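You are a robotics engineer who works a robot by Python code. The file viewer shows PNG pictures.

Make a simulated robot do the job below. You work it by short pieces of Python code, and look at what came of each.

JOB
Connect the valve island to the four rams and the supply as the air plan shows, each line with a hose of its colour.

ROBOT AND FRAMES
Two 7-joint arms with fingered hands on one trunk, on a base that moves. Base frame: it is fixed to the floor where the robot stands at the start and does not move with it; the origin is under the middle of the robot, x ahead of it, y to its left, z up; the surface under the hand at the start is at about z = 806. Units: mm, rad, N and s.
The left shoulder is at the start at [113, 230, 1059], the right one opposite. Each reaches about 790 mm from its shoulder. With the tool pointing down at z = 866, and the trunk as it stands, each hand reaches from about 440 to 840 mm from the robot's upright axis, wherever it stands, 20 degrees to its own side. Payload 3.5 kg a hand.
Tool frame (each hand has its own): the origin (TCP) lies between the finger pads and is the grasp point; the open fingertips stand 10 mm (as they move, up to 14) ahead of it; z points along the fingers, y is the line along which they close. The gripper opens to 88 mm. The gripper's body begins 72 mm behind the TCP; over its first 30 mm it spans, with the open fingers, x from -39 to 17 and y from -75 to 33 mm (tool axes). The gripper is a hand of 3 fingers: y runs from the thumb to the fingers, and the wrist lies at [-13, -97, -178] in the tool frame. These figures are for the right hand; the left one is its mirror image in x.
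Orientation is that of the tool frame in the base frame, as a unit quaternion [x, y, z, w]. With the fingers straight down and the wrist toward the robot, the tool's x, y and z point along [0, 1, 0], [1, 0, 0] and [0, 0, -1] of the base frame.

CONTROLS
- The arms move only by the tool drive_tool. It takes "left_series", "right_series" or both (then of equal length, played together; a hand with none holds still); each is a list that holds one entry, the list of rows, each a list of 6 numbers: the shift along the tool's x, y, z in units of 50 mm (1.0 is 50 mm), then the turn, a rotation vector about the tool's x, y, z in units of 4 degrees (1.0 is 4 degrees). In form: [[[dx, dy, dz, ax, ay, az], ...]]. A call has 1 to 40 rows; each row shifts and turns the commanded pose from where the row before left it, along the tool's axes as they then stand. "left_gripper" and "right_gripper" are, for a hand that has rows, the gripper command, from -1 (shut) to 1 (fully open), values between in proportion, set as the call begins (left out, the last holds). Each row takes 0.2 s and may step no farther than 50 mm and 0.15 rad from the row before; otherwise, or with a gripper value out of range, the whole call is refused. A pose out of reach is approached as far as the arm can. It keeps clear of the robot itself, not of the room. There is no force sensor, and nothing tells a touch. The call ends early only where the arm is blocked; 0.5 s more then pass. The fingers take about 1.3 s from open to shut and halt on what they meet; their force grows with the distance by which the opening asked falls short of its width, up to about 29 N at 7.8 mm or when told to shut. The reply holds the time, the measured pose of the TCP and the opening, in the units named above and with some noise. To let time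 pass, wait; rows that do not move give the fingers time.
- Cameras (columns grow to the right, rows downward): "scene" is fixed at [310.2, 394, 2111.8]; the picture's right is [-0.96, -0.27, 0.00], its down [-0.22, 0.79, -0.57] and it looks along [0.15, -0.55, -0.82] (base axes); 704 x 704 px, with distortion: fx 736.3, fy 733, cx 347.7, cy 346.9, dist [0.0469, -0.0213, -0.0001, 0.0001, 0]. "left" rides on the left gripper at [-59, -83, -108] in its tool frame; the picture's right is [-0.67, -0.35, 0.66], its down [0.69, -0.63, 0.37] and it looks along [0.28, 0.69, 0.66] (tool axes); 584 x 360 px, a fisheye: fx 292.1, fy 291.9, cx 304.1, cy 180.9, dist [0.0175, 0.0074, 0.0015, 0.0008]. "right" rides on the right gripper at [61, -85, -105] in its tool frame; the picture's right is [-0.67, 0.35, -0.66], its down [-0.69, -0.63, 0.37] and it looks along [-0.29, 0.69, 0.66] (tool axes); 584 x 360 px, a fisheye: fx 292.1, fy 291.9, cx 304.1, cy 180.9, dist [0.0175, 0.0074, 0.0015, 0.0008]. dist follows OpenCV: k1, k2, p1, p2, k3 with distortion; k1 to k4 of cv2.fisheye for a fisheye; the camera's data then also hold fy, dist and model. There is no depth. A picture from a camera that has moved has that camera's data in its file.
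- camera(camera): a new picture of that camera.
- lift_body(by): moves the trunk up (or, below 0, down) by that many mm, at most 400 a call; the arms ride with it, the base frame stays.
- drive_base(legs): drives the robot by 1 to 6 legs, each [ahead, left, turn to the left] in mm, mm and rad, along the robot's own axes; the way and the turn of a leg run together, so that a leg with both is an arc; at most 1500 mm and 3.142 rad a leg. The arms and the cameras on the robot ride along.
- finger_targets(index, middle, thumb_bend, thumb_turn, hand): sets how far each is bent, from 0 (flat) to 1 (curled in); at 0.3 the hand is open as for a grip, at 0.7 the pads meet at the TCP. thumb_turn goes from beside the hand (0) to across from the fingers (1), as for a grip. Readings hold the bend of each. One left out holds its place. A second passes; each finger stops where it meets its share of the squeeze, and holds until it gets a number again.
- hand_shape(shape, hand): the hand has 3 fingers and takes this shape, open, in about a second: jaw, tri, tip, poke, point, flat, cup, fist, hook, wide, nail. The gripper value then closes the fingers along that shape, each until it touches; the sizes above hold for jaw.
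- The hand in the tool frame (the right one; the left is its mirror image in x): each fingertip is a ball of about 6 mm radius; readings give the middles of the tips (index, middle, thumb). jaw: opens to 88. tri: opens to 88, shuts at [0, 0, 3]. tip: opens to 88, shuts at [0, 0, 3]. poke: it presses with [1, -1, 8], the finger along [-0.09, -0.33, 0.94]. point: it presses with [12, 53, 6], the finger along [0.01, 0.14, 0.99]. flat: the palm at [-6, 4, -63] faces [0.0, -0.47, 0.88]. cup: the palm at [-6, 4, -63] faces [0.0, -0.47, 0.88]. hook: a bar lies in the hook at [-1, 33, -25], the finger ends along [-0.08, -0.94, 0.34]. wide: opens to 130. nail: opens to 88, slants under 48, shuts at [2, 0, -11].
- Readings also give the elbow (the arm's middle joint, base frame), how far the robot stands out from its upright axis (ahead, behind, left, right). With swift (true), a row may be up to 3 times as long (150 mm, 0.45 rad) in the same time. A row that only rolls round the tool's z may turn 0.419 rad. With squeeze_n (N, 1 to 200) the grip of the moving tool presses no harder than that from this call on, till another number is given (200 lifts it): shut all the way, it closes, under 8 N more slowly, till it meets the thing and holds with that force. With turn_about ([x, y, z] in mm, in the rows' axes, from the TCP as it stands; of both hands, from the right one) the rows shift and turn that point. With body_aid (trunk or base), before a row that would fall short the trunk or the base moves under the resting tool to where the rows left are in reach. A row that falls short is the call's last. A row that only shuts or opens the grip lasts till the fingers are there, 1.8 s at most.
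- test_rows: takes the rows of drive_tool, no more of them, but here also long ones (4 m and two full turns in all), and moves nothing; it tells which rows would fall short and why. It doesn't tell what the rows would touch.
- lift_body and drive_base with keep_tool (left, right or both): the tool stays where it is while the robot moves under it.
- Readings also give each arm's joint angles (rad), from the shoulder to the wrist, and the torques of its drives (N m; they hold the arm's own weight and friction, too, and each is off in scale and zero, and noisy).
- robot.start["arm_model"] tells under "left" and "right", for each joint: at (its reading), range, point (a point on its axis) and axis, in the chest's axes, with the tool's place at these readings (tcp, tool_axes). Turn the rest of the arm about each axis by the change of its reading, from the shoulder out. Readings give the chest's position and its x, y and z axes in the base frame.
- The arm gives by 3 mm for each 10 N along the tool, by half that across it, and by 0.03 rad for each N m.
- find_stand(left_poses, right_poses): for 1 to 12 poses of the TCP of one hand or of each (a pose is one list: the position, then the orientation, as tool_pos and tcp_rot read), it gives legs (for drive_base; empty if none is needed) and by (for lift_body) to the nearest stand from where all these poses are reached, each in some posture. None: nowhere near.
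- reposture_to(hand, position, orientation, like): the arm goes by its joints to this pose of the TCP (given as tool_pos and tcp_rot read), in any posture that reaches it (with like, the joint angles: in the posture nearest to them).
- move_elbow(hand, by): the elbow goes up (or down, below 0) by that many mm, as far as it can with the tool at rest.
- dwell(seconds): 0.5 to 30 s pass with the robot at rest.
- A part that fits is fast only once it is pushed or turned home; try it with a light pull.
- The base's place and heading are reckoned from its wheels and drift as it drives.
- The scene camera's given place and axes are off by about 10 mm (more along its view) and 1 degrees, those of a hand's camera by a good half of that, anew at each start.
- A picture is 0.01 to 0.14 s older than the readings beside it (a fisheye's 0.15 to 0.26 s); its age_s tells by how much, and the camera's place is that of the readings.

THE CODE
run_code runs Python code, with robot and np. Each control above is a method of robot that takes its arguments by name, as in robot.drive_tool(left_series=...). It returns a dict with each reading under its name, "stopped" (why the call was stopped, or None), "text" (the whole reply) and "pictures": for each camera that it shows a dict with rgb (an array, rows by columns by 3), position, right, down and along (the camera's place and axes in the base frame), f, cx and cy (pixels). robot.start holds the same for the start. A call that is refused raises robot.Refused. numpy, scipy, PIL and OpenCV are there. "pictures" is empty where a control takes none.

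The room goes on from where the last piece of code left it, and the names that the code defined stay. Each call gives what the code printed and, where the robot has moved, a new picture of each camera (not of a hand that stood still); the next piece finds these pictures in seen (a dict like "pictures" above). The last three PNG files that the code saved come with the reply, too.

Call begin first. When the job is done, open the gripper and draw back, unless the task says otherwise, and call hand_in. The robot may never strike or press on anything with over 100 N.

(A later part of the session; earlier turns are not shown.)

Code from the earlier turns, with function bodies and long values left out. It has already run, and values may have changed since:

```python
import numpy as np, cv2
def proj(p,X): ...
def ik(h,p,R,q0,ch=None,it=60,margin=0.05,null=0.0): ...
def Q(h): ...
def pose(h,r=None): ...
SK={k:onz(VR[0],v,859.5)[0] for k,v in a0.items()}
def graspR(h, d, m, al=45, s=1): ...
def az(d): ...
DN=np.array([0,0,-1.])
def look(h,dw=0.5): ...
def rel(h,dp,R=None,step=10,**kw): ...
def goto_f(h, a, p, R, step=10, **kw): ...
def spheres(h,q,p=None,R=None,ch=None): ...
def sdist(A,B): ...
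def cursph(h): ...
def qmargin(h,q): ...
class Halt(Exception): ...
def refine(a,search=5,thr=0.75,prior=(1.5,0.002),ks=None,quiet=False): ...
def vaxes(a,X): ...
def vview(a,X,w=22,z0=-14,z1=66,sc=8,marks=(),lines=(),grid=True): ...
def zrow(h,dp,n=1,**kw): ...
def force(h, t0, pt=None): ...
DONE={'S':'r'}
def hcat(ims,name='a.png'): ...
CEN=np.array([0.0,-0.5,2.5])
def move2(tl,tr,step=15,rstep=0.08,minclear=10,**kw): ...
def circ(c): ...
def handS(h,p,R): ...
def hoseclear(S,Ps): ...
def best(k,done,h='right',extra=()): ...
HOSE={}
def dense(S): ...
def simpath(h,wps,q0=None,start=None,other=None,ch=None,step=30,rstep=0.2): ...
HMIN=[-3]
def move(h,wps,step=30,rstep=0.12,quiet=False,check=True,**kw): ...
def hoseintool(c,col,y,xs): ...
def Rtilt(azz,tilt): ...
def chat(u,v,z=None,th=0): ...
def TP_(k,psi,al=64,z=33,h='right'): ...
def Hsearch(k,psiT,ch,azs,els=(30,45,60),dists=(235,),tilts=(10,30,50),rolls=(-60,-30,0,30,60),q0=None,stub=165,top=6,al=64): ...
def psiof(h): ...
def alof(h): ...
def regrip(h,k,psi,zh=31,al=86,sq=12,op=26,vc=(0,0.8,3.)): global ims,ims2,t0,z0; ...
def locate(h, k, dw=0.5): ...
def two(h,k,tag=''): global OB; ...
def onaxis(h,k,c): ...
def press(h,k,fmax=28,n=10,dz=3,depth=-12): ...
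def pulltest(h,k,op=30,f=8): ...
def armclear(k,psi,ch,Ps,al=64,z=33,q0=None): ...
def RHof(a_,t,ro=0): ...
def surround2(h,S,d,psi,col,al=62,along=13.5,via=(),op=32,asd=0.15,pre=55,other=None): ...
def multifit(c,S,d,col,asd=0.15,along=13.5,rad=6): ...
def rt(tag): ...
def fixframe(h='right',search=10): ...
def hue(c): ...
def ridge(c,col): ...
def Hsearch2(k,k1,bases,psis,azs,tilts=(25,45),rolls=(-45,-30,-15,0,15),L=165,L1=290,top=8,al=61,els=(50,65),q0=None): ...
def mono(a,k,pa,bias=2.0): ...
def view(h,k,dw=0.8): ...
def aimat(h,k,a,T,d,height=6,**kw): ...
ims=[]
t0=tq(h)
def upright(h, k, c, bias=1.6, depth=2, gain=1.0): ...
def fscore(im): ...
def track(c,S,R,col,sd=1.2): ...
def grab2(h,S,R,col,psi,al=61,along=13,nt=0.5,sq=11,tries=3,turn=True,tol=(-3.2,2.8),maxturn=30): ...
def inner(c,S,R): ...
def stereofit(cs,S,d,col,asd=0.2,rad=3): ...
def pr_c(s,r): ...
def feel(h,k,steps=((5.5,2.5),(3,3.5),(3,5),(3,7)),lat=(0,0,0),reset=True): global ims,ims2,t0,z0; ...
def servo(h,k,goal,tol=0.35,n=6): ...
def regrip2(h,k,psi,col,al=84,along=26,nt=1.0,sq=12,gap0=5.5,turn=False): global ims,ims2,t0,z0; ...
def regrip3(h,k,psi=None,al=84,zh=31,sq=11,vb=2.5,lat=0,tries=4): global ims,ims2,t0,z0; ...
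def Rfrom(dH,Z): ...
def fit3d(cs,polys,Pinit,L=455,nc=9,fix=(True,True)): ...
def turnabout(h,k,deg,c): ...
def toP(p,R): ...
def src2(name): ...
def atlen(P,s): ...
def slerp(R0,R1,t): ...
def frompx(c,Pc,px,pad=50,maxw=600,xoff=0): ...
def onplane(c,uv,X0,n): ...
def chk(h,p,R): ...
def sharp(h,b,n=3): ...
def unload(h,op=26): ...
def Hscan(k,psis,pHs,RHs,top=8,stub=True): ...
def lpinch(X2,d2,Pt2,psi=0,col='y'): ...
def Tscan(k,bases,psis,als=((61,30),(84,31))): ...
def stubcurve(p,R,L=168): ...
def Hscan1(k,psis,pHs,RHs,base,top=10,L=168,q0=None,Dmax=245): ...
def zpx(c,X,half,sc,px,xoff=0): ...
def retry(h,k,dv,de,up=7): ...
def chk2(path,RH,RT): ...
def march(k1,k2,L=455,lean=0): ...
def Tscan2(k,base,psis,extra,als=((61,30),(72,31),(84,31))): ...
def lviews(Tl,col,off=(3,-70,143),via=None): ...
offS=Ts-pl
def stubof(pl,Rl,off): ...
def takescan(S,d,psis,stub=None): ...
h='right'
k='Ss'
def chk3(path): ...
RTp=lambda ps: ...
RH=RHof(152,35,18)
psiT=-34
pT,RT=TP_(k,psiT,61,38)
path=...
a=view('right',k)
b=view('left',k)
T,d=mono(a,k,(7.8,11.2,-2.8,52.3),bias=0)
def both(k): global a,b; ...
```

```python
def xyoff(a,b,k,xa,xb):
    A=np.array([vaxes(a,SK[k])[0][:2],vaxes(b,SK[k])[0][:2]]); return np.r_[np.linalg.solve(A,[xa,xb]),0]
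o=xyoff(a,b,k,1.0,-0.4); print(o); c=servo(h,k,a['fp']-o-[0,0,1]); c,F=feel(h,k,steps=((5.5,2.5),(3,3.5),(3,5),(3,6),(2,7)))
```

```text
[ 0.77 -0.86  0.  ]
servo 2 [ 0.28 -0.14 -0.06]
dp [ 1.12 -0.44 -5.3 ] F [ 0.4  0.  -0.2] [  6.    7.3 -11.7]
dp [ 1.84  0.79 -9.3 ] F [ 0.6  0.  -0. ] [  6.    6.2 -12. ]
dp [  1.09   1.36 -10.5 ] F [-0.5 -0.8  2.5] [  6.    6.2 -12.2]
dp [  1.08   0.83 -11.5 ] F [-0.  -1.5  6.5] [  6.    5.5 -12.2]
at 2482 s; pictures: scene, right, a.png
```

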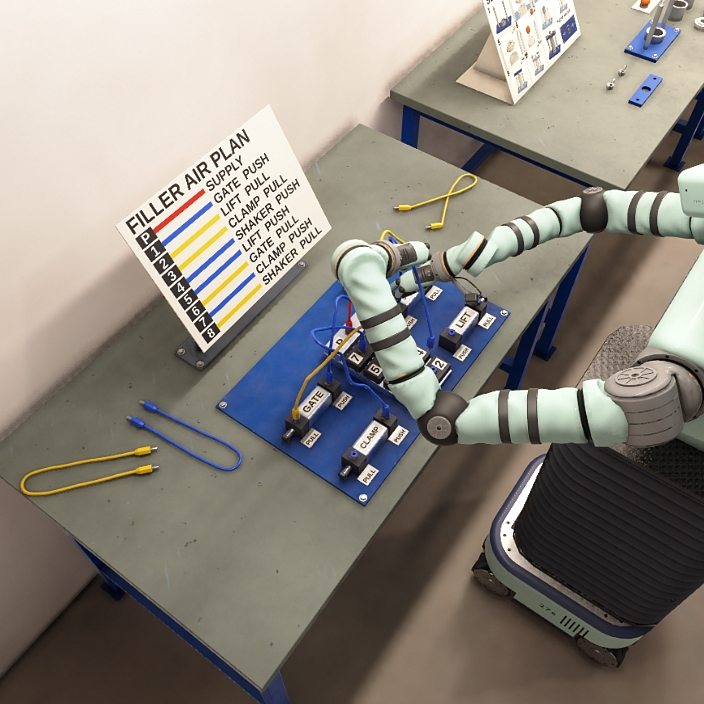

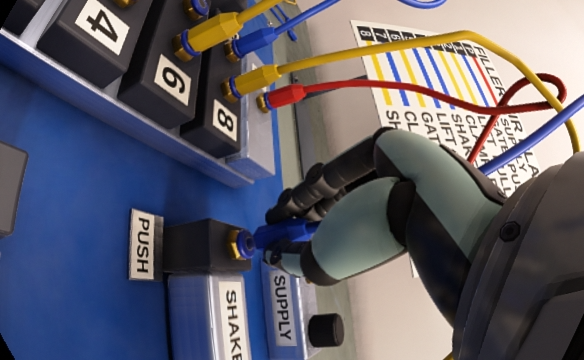

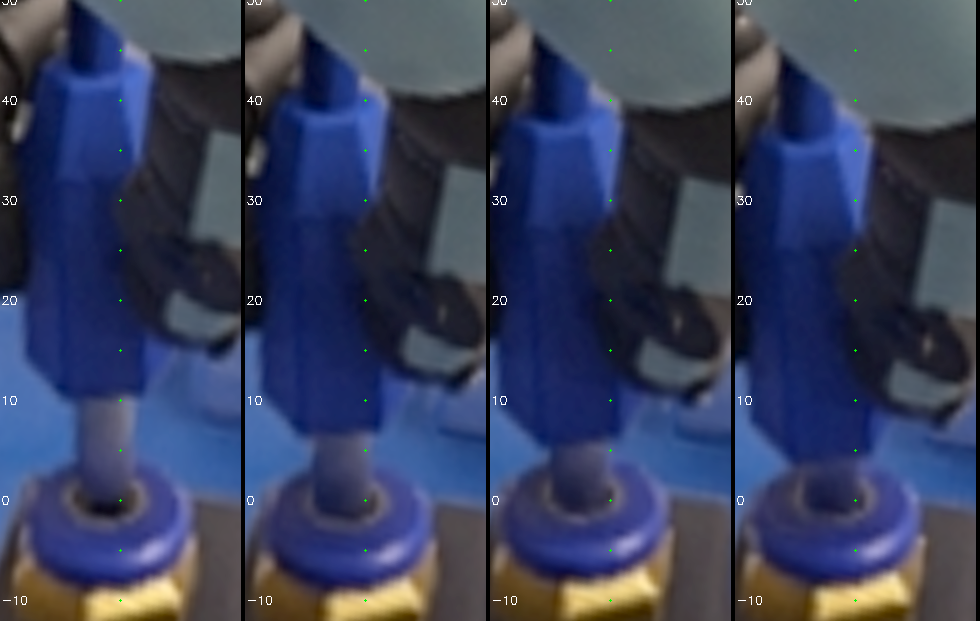

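```python
rel('left',[4,-8,-10],step=5); c,F=feel(h,k,steps=((1,7.5),(2,7.5),(2,8),(2,8)),lat=(0,-1.6,0),reset=False)
```

```text
left at [ 604.3   -67.73 1095.6 ] err [-1.78  1.14 -0.2 ] rot 0.0 w 0.1 margin 0.34
dp [ -0.76  -0.82 -14.  ] F [0.9 0.7 8. ] [  6.    6.1 -11.5]
at 2484 s; pictures: scene, left, a.png
```

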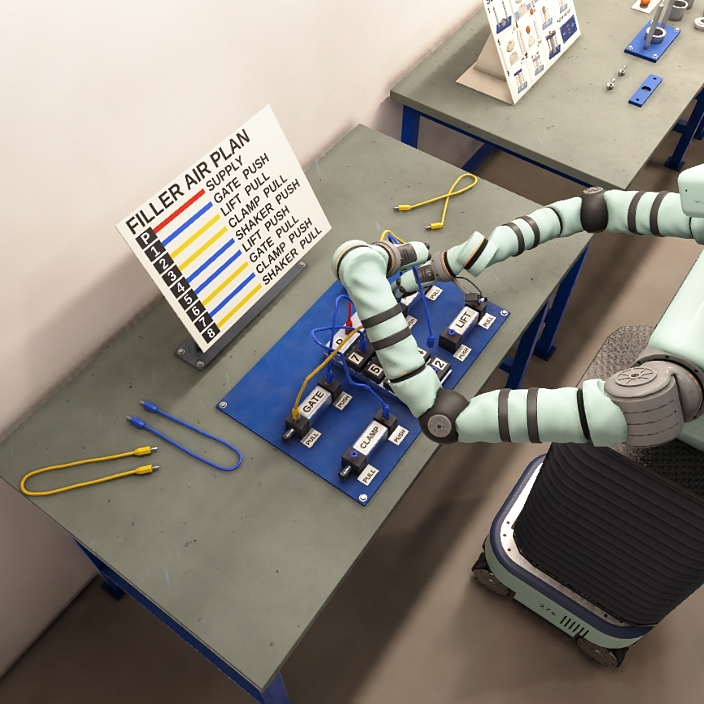

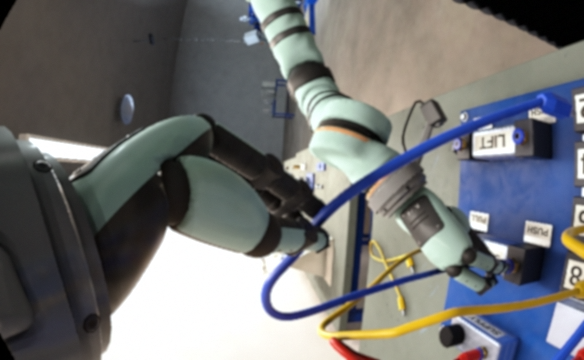

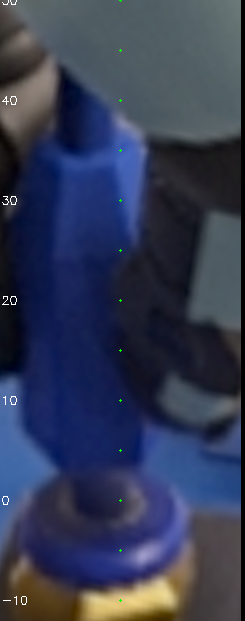

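```python
c,F=feel(h,k,steps=((0.5,9),(1.5,9),(1.5,9)),lat=(0.2,-1.6,0),reset=False); i0=vview(c,SK[k],z1=48,z0=-16,w=16,sc=8)
c=unload(h); SL=cursph('left')
for ps,al in [(-34,84),(-45,84),(-55,84)]:
    p_,R_=TP_(k,ps,al,31); q=ik('right',p_,R_,Q('right'),it=40,null=0.1)[0]; S_=spheres('right',q,p_,R_)
    print(ps,al,'m %.2f other %.0f'%(qmargin('right',q),sdist(S_,SL)),{kk:round(hoseclear(dense(S_),[v])) for kk,v in HOSE.items()},'stub %.0f'%hoseclear(dense(S_),[stubof(*pose('left'),offS)]))
hcat([i0,vview(c,SK[k],z1=48,z0=-16,w=16,sc=8)])
```

```text
dp [  0.35  -2.11 -13.6 ] F [1.  1.8 5.3] [  6.8   6.1 -11.4]
dp [  1.66  -1.31 -15.9 ] F [0.6 0.9 8. ] [  6.8   6.7 -11.4]
dp [  0.58  -1.28 -15.3 ] F [2.8 2.6 9.1] [  7.7   6.7 -10.6]
-34 84 m 0.73 other 64 {'8': -12, 'P': 82, '1': 114, '7': 106, '6': 95} stub 84
-45 84 m 0.70 other 51 {'8': -2, 'P': 82, '1': 117, '7': 111, '6': 100} stub 74
-55 84 m 0.66 other 38 {'8': 7, 'P': 79, '1': 120, '7': 116, '6': 104} stub 54
at 2491 s; pictures: scene, right, a.png
```

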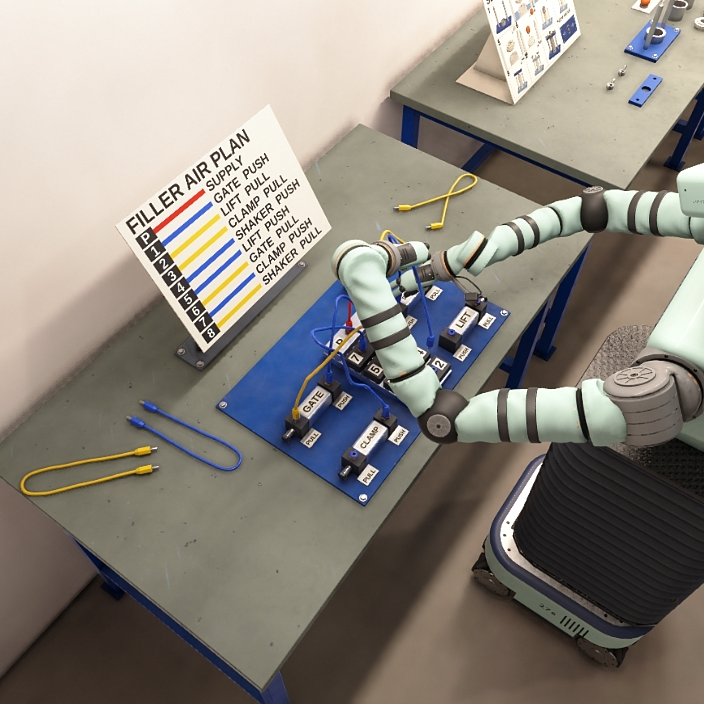

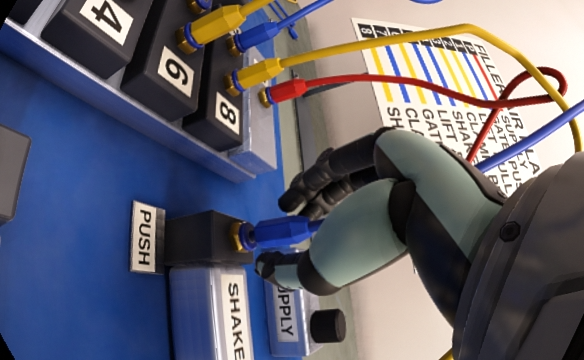

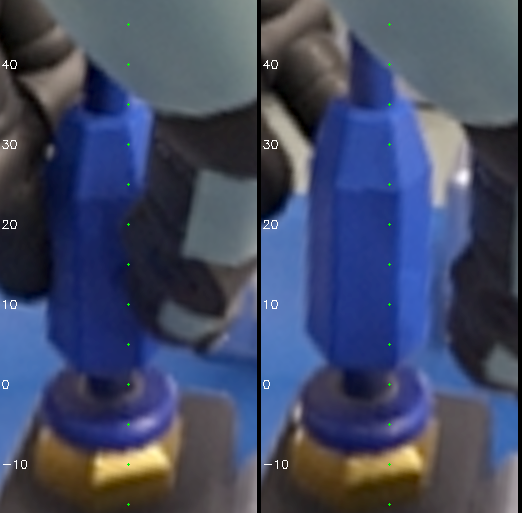

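```python
a=look(h); c=refine(a,ks=[x for x in SK if x!=k and x not in DONE])
Rv=graspR(h,DN,az(-42),84,1); e,v=vaxes(c,SK[k]); HMIN[0]=-30
goto_f(h,c,SK[k]+[0,0,31]+2.3*v-2.4*e-Rv@CEN,Rv,step=4,rstep=0.06,quiet=True); HMIN[0]=-3
a=look(h); c=refine(a,ks=[x for x in SK if x!=k and x not in DONE]); hcat([vview(c,SK[k],z1=48,z0=-16,w=16,sc=8)]); print(c['fp']+c['fR']@CEN-SK[k],vaxes(c,SK[k]))
```

```text
right refine [] [0. 0. 0.] None
right refine [('4', 0.89), ('5', 0.87)] [ 0.21 -2.11  0.48] 0.05
[ 2.21  0.58 30.69] (array([ 0.15, -0.99,  0.  ]), array([0.99, 0.15, 0.  ]))
at 2494 s; pictures: scene, right, a.png
```

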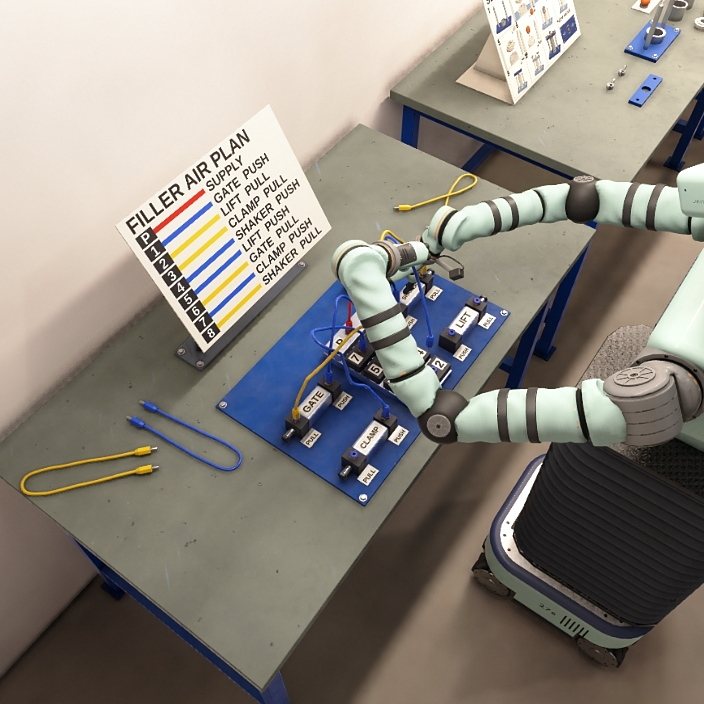

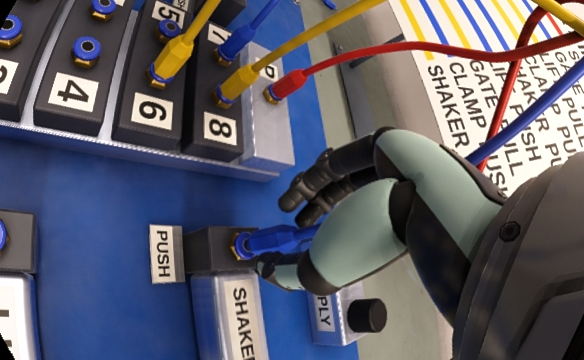

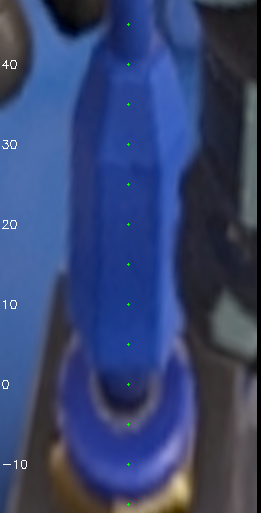

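```python
c,F=regrip3(h,k,None,al=84,zh=33,sq=12,vb=3.2); hcat([vview(c,SK[k],z1=48,z0=-16,w=16,sc=9)]+ims); print(c['fp']+c['fR']@circ(c)-SK[k])
```

```text
shut dp [-0.35  0.94  1.  ] F [-0.4 -0.2  1.5] [  7.8   6.8   2.6  -7.3   8.6   3.5   0.  -10.3   3. ]
[ 4.6   0.47 32.94]
at 2507 s; pictures: scene, right, a.png
```

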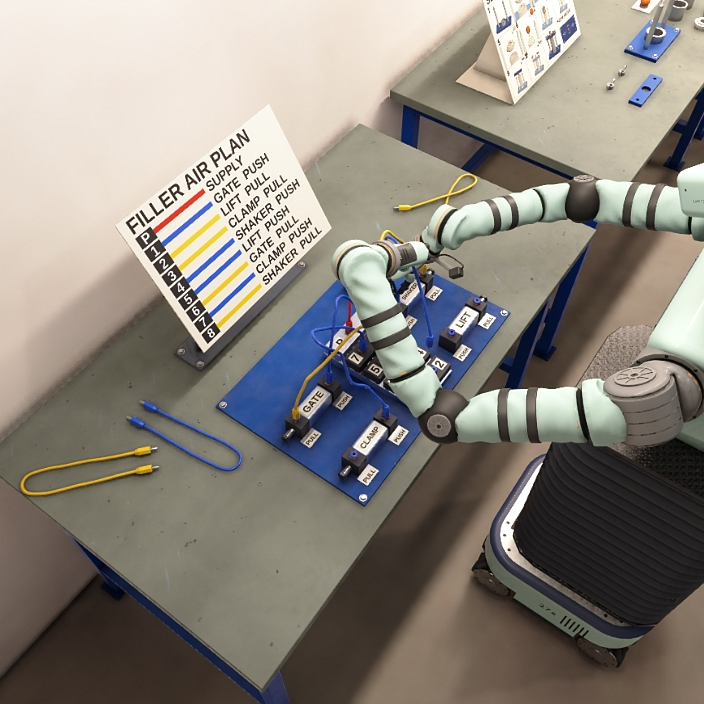

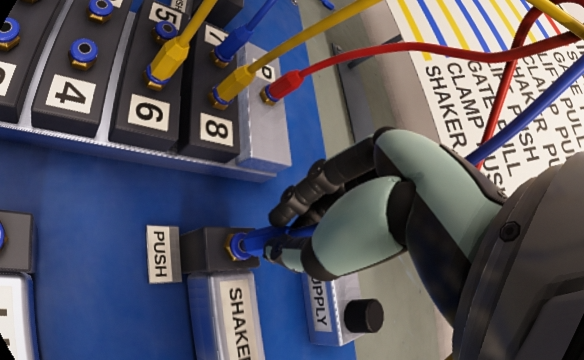

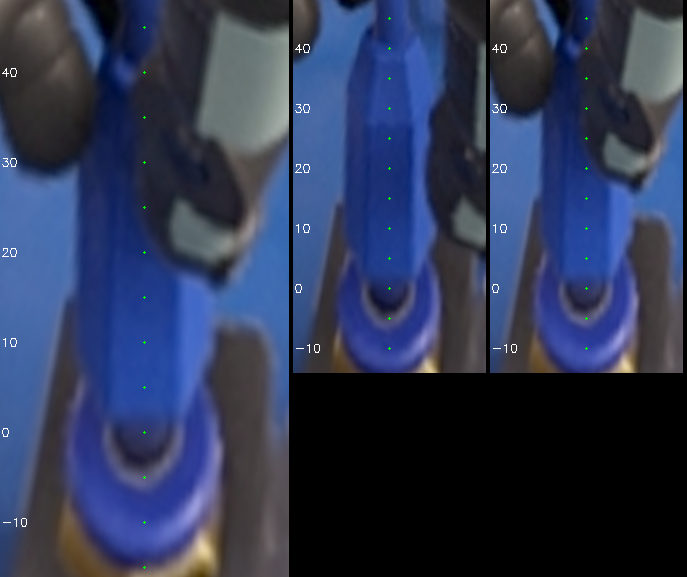

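```python
e,v=vaxes(c,SK[k]); zrow(h,-2.0*v+0.4*e,2); c,F=two(h,k,'straight'); c,F=press(h,k,fmax=22,depth=-15); hcat(ims[-3:])
```

```text
straight dp [-1.22 -0.45  2.1 ] F [ 2.  -0.   3.4] [ 7.   5.6  2.6 -6.8  8.6  4.7  1.1 -8.9  2.5]
press ['0.9/8N(2,0)', '0.1/13N(-2,0)', '-0.8/17N(-1,-1)', '-2.3/21N(-1,-1)', '-2.4/25N(-2,-1)']
pressed dp [-3.33 -0.81 -2.4 ] F [-1.9 -1.1 25.4] [ 7.3  4.7  1.8 -8.6  7.5  3.3 -0.2 -9.2  1.8]
at 2514 s; pictures: scene, right, a.png
```

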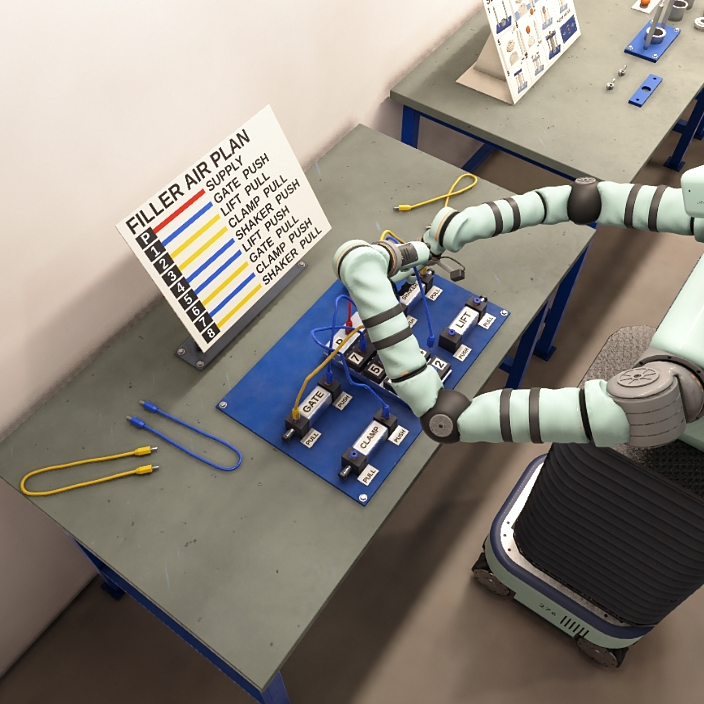

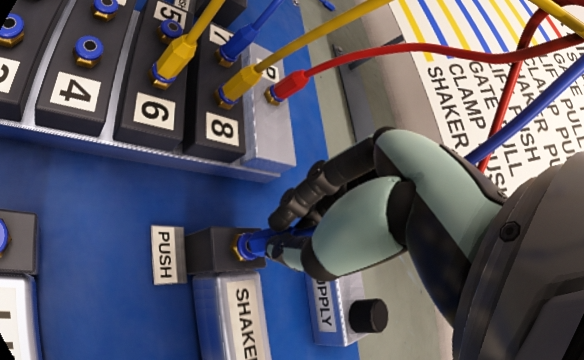

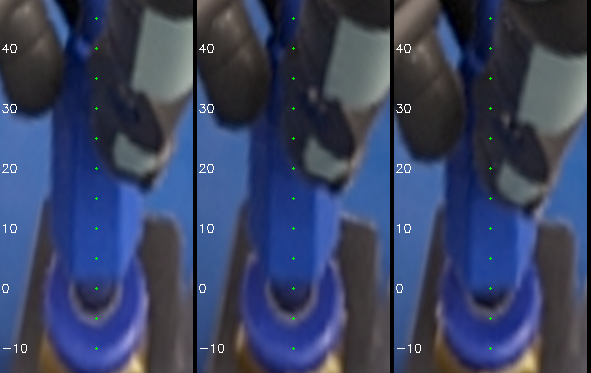

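```python
import inspect,glob,re
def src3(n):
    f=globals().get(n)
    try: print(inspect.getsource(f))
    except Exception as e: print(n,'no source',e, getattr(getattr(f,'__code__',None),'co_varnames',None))
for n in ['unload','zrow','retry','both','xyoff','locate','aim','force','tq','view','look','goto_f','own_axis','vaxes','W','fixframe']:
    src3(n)
print(CEN, pose('right'), pose('left'), force('right',t0))
```

```text
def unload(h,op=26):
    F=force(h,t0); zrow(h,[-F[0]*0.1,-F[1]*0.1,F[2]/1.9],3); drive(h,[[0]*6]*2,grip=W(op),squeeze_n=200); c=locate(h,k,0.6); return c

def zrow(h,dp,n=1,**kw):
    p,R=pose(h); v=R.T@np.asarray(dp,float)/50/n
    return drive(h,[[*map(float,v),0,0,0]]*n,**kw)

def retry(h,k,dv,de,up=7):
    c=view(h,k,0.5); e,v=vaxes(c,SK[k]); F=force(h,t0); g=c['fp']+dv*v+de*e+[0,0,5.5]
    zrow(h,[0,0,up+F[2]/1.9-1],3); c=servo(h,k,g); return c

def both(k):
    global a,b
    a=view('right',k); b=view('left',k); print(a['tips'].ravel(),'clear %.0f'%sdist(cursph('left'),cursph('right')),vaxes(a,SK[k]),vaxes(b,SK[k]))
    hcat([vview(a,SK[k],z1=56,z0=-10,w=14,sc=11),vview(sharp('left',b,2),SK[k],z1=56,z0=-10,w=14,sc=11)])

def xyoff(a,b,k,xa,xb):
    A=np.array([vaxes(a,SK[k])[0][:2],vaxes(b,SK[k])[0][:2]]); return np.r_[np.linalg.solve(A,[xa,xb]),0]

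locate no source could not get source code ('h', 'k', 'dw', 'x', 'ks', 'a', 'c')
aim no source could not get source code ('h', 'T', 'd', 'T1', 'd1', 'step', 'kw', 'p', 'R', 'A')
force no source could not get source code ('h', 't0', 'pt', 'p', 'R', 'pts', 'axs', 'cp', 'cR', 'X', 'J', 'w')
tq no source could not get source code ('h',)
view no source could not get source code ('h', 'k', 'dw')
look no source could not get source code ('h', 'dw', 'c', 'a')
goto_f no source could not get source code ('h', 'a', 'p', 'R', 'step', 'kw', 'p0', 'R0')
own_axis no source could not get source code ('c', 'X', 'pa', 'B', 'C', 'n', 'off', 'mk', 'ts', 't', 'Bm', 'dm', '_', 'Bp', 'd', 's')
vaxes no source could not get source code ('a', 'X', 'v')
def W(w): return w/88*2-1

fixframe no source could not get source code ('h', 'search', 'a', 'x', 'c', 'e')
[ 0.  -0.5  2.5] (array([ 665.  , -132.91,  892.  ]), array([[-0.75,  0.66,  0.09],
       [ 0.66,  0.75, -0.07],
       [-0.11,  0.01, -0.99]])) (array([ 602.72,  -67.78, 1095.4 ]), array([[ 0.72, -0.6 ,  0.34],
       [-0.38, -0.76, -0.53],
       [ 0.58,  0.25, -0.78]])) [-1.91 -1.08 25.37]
at 2514 s; pictures: none, as the robot has not moved
```

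```python
h='right';k='Ss'
c=locate(h,k); A=[vview(c,SK[k],z1=56,z0=-14,w=18,sc=9)]
print(c['fp'],c['tips'],vaxes(c,SK[k]), c['fp']+c['fR']@circ(c)-SK[k])
F=force(h,t0); zrow(h,[0,0,(F[2]-3)/1.9],4); c=locate(h,k,0.6); print(force(h,t0),c['fp'],c['tips'],c['fp']+c['fR']@circ(c)-SK[k])
A.append(vview(c,SK[k],z1=56,z0=-14,w=18,sc=9))
hcat(A)
```

```text
[ 665.47 -134.12  892.08] [[ 7.3  4.7  1.8]
 [-8.6  7.5  3.3]
 [-0.2 -9.2  1.8]] (array([ 0.15, -0.99,  0.  ]), array([0.99, 0.15, 0.  ])) [ 2.66  0.59 30.27]
[-2.45  0.14  3.93] [ 665.49 -134.66  893.31] [[ 7.1  5.5  1.9]
 [-8.6  7.5  3.3]
 [ 0.7 -7.8  2.3]] [ 3.08  0.82 31.27]
at 2516 s; pictures: scene, a.png
```

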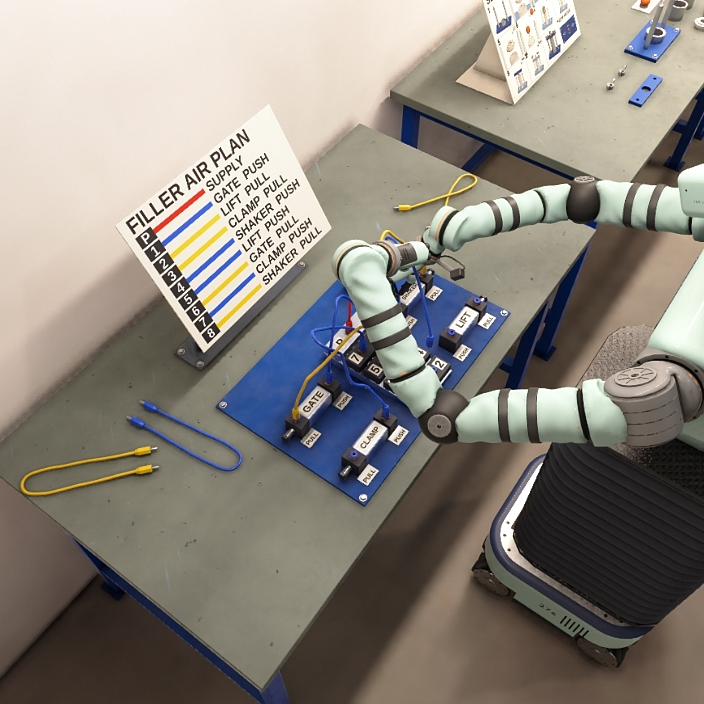

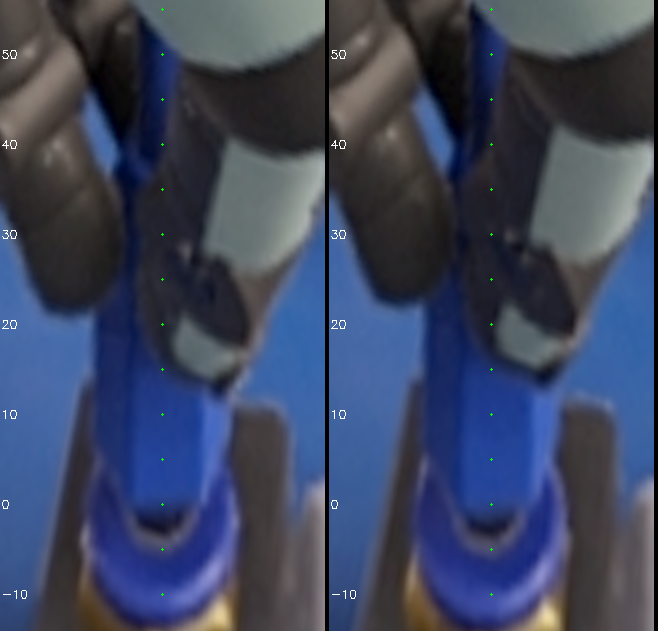

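```python
b=view('left',k); print(b['position'],vaxes(b,SK[k]), proj(b,SK[k][None]))
im=b['rgb'].copy(); 
from PIL import Image
Image.fromarray(cv2.resize(im,None,fx=2,fy=2,interpolation=cv2.INTER_CUBIC)).save('b.png')
Image.fromarray(cv2.resize(c['rgb'],None,fx=2,fy=2,interpolation=cv2.INTER_CUBIC)).save('c.png')
hcat([vview(sharp('left',b,2),SK[k],z1=70,z0=-20,w=25,sc=7)])
```

```text
[ 580.96   81.1  1123.85] (array([-0.93, -0.36, -0.  ]), array([ 0.36, -0.93,  0.  ])) [[506.26 265.29]]
at 2518 s; pictures: scene, b.png, c.png, a.png
```

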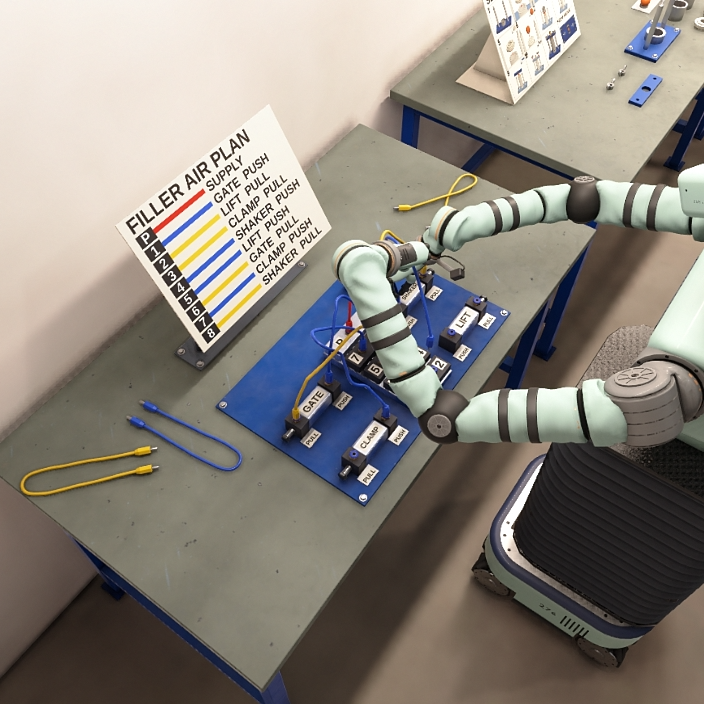

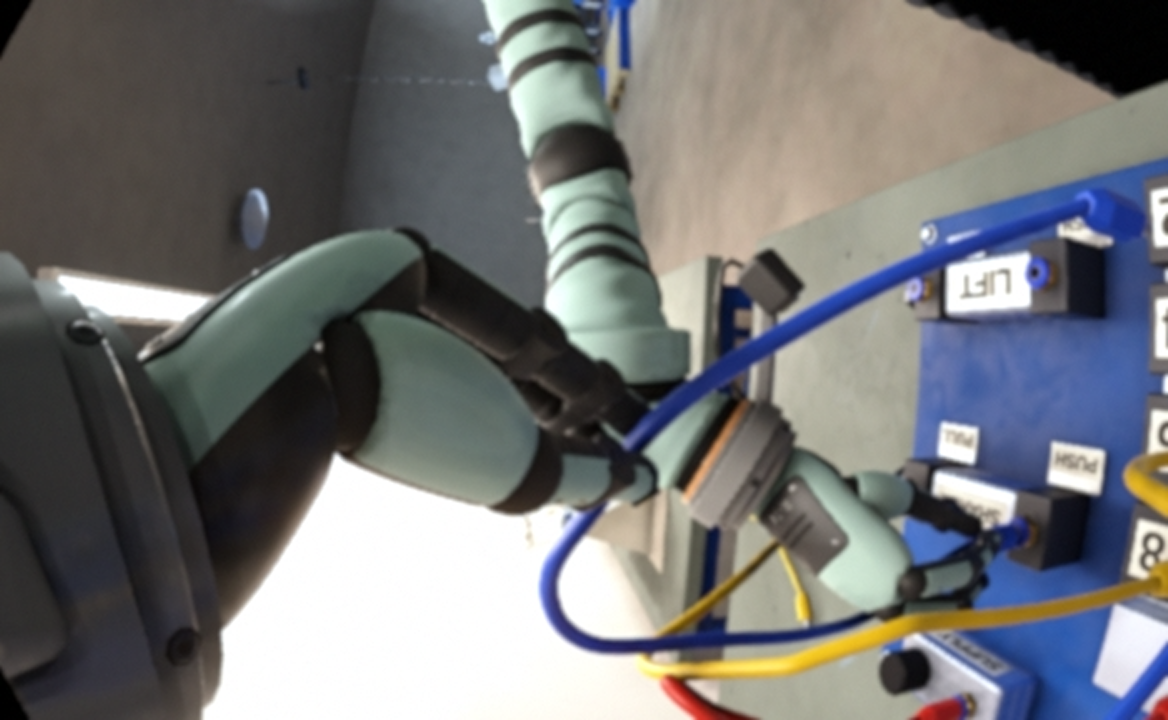

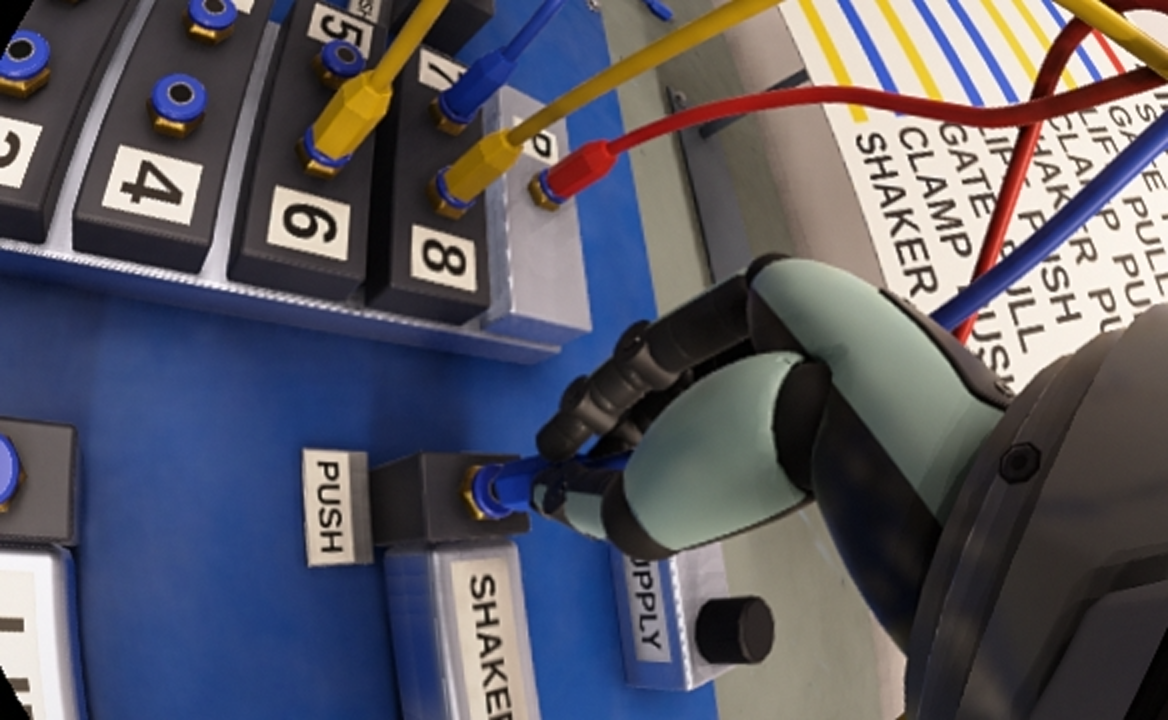

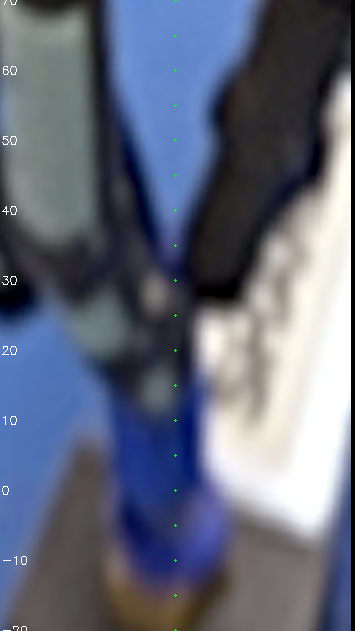

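```python
c=locate(h,k); upright(h,k,c,bias=0.0)
c=locate(h,k,0.6); print(force(h,t0),c['fp'],c['tips'],c['fp']+c['fR']@circ(c)-SK[k])
b=view('left',k)
hcat([vview(c,SK[k],z1=60,z0=-20,w=18,sc=8),vview(sharp('left',b,3),SK[k],z1=60,z0=-20,w=18,sc=8)])
```

```text
grip off axis [ 3.1  0.8 31.4] lean 5.4
[1.43 0.4  5.23] [ 663.45 -135.62  893.49] [[ 7.5  4.9  1.7]
 [-6.2 10.5  4.1]
 [-0.4 -8.   1.8]] [ 1.75 -0.13 31.71]
at 2523 s; pictures: scene, right, a.png
```

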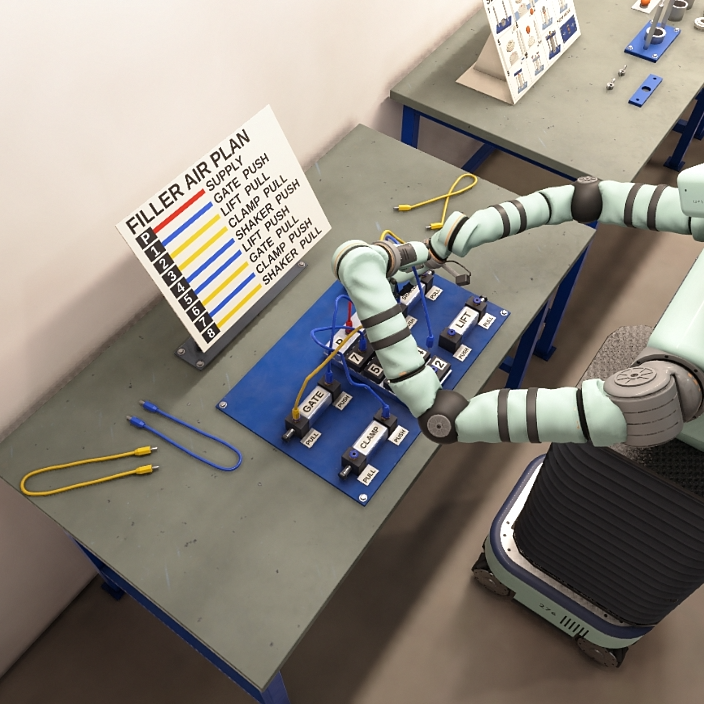

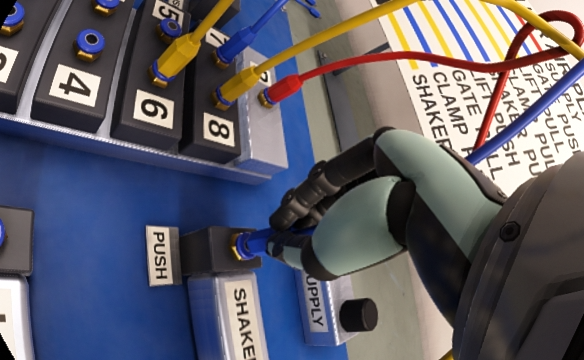

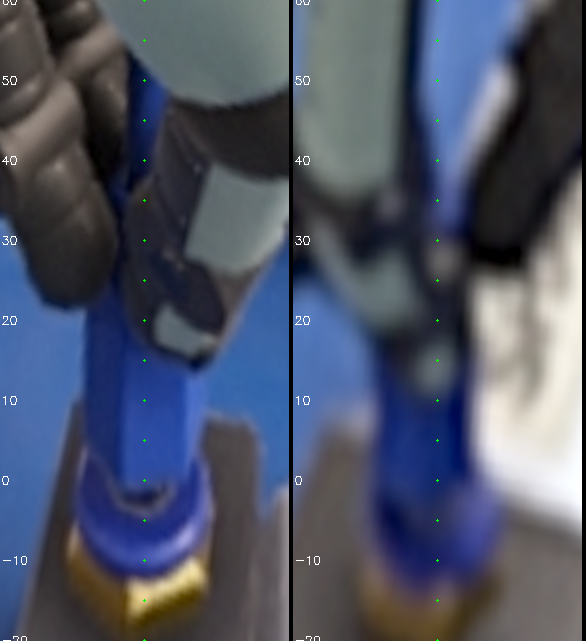

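```python
A=[]
for dp in [(-1.5,0.3,-1.5),(-1.5,0.3,-1.5)]:
    zrow(h,dp,2); c=locate(h,k,0.6); print(force(h,t0).round(1),c['fp'],c['tips'].ravel(),c['fp']+c['fR']@circ(c)-SK[k])
    b=view('left',k)
    A+=[vview(c,SK[k],z1=50,z0=-20,w=14,sc=8),vview(sharp('left',b,2),SK[k],z1=50,z0=-20,w=14,sc=8)]
hcat(A)
```

```text
[1.7 0.8 7.9] [ 661.98 -135.79  893.18] [ 6.5  5.2  1.6 -8.   8.7  4.6  1.9 -6.8  2.1] [ 0.41 -0.57 31.21]
[2.6 0.9 9.3] [ 660.86 -135.59  892.99] [ 6.8  5.9  2.7 -6.6 10.4  3.7  1.3 -7.   1.7] [-0.49 -0.   31.11]
at 2529 s; pictures: scene, a.png
```

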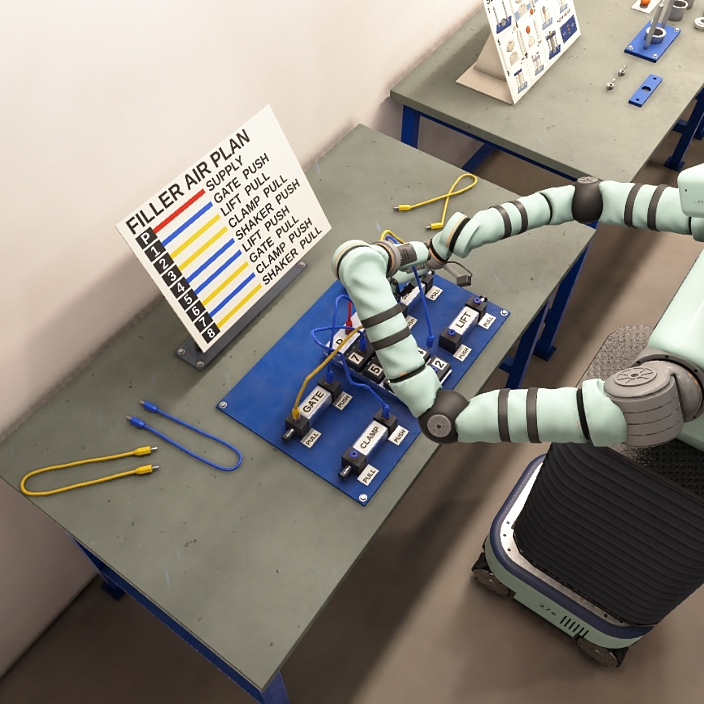

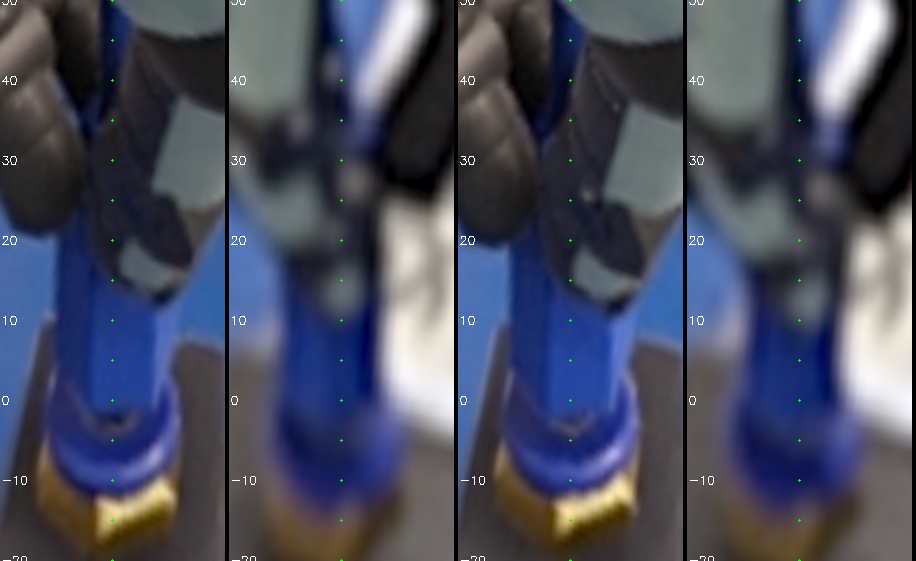

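```python
ims=[]; z0=pose(h)[0]
c,F=press(h,k,fmax=22)
b=view('left',k)
hcat([vview(c,SK[k],z1=50,z0=-20,w=14,sc=9),vview(sharp('left',b,2),SK[k],z1=50,z0=-20,w=14,sc=9)]); print(c['fp'])
```

```text
press ['0.2/13N(3,1)', '-5.8/11N(1,0)', '-6.3/16N(3,-0)', '-6.5/22N(2,0)', '-7.0/26N(1,-2)']
pressed dp [ 0.18  0.39 -7.  ] F [ 0.3 -1.7 26.2] [ 7.1  3.8  2.1 -6.6 10.4  3.7  1.3 -7.   1.7]
[ 661.24 -134.7   886.02]
at 2537 s; pictures: scene, right, a.png
```

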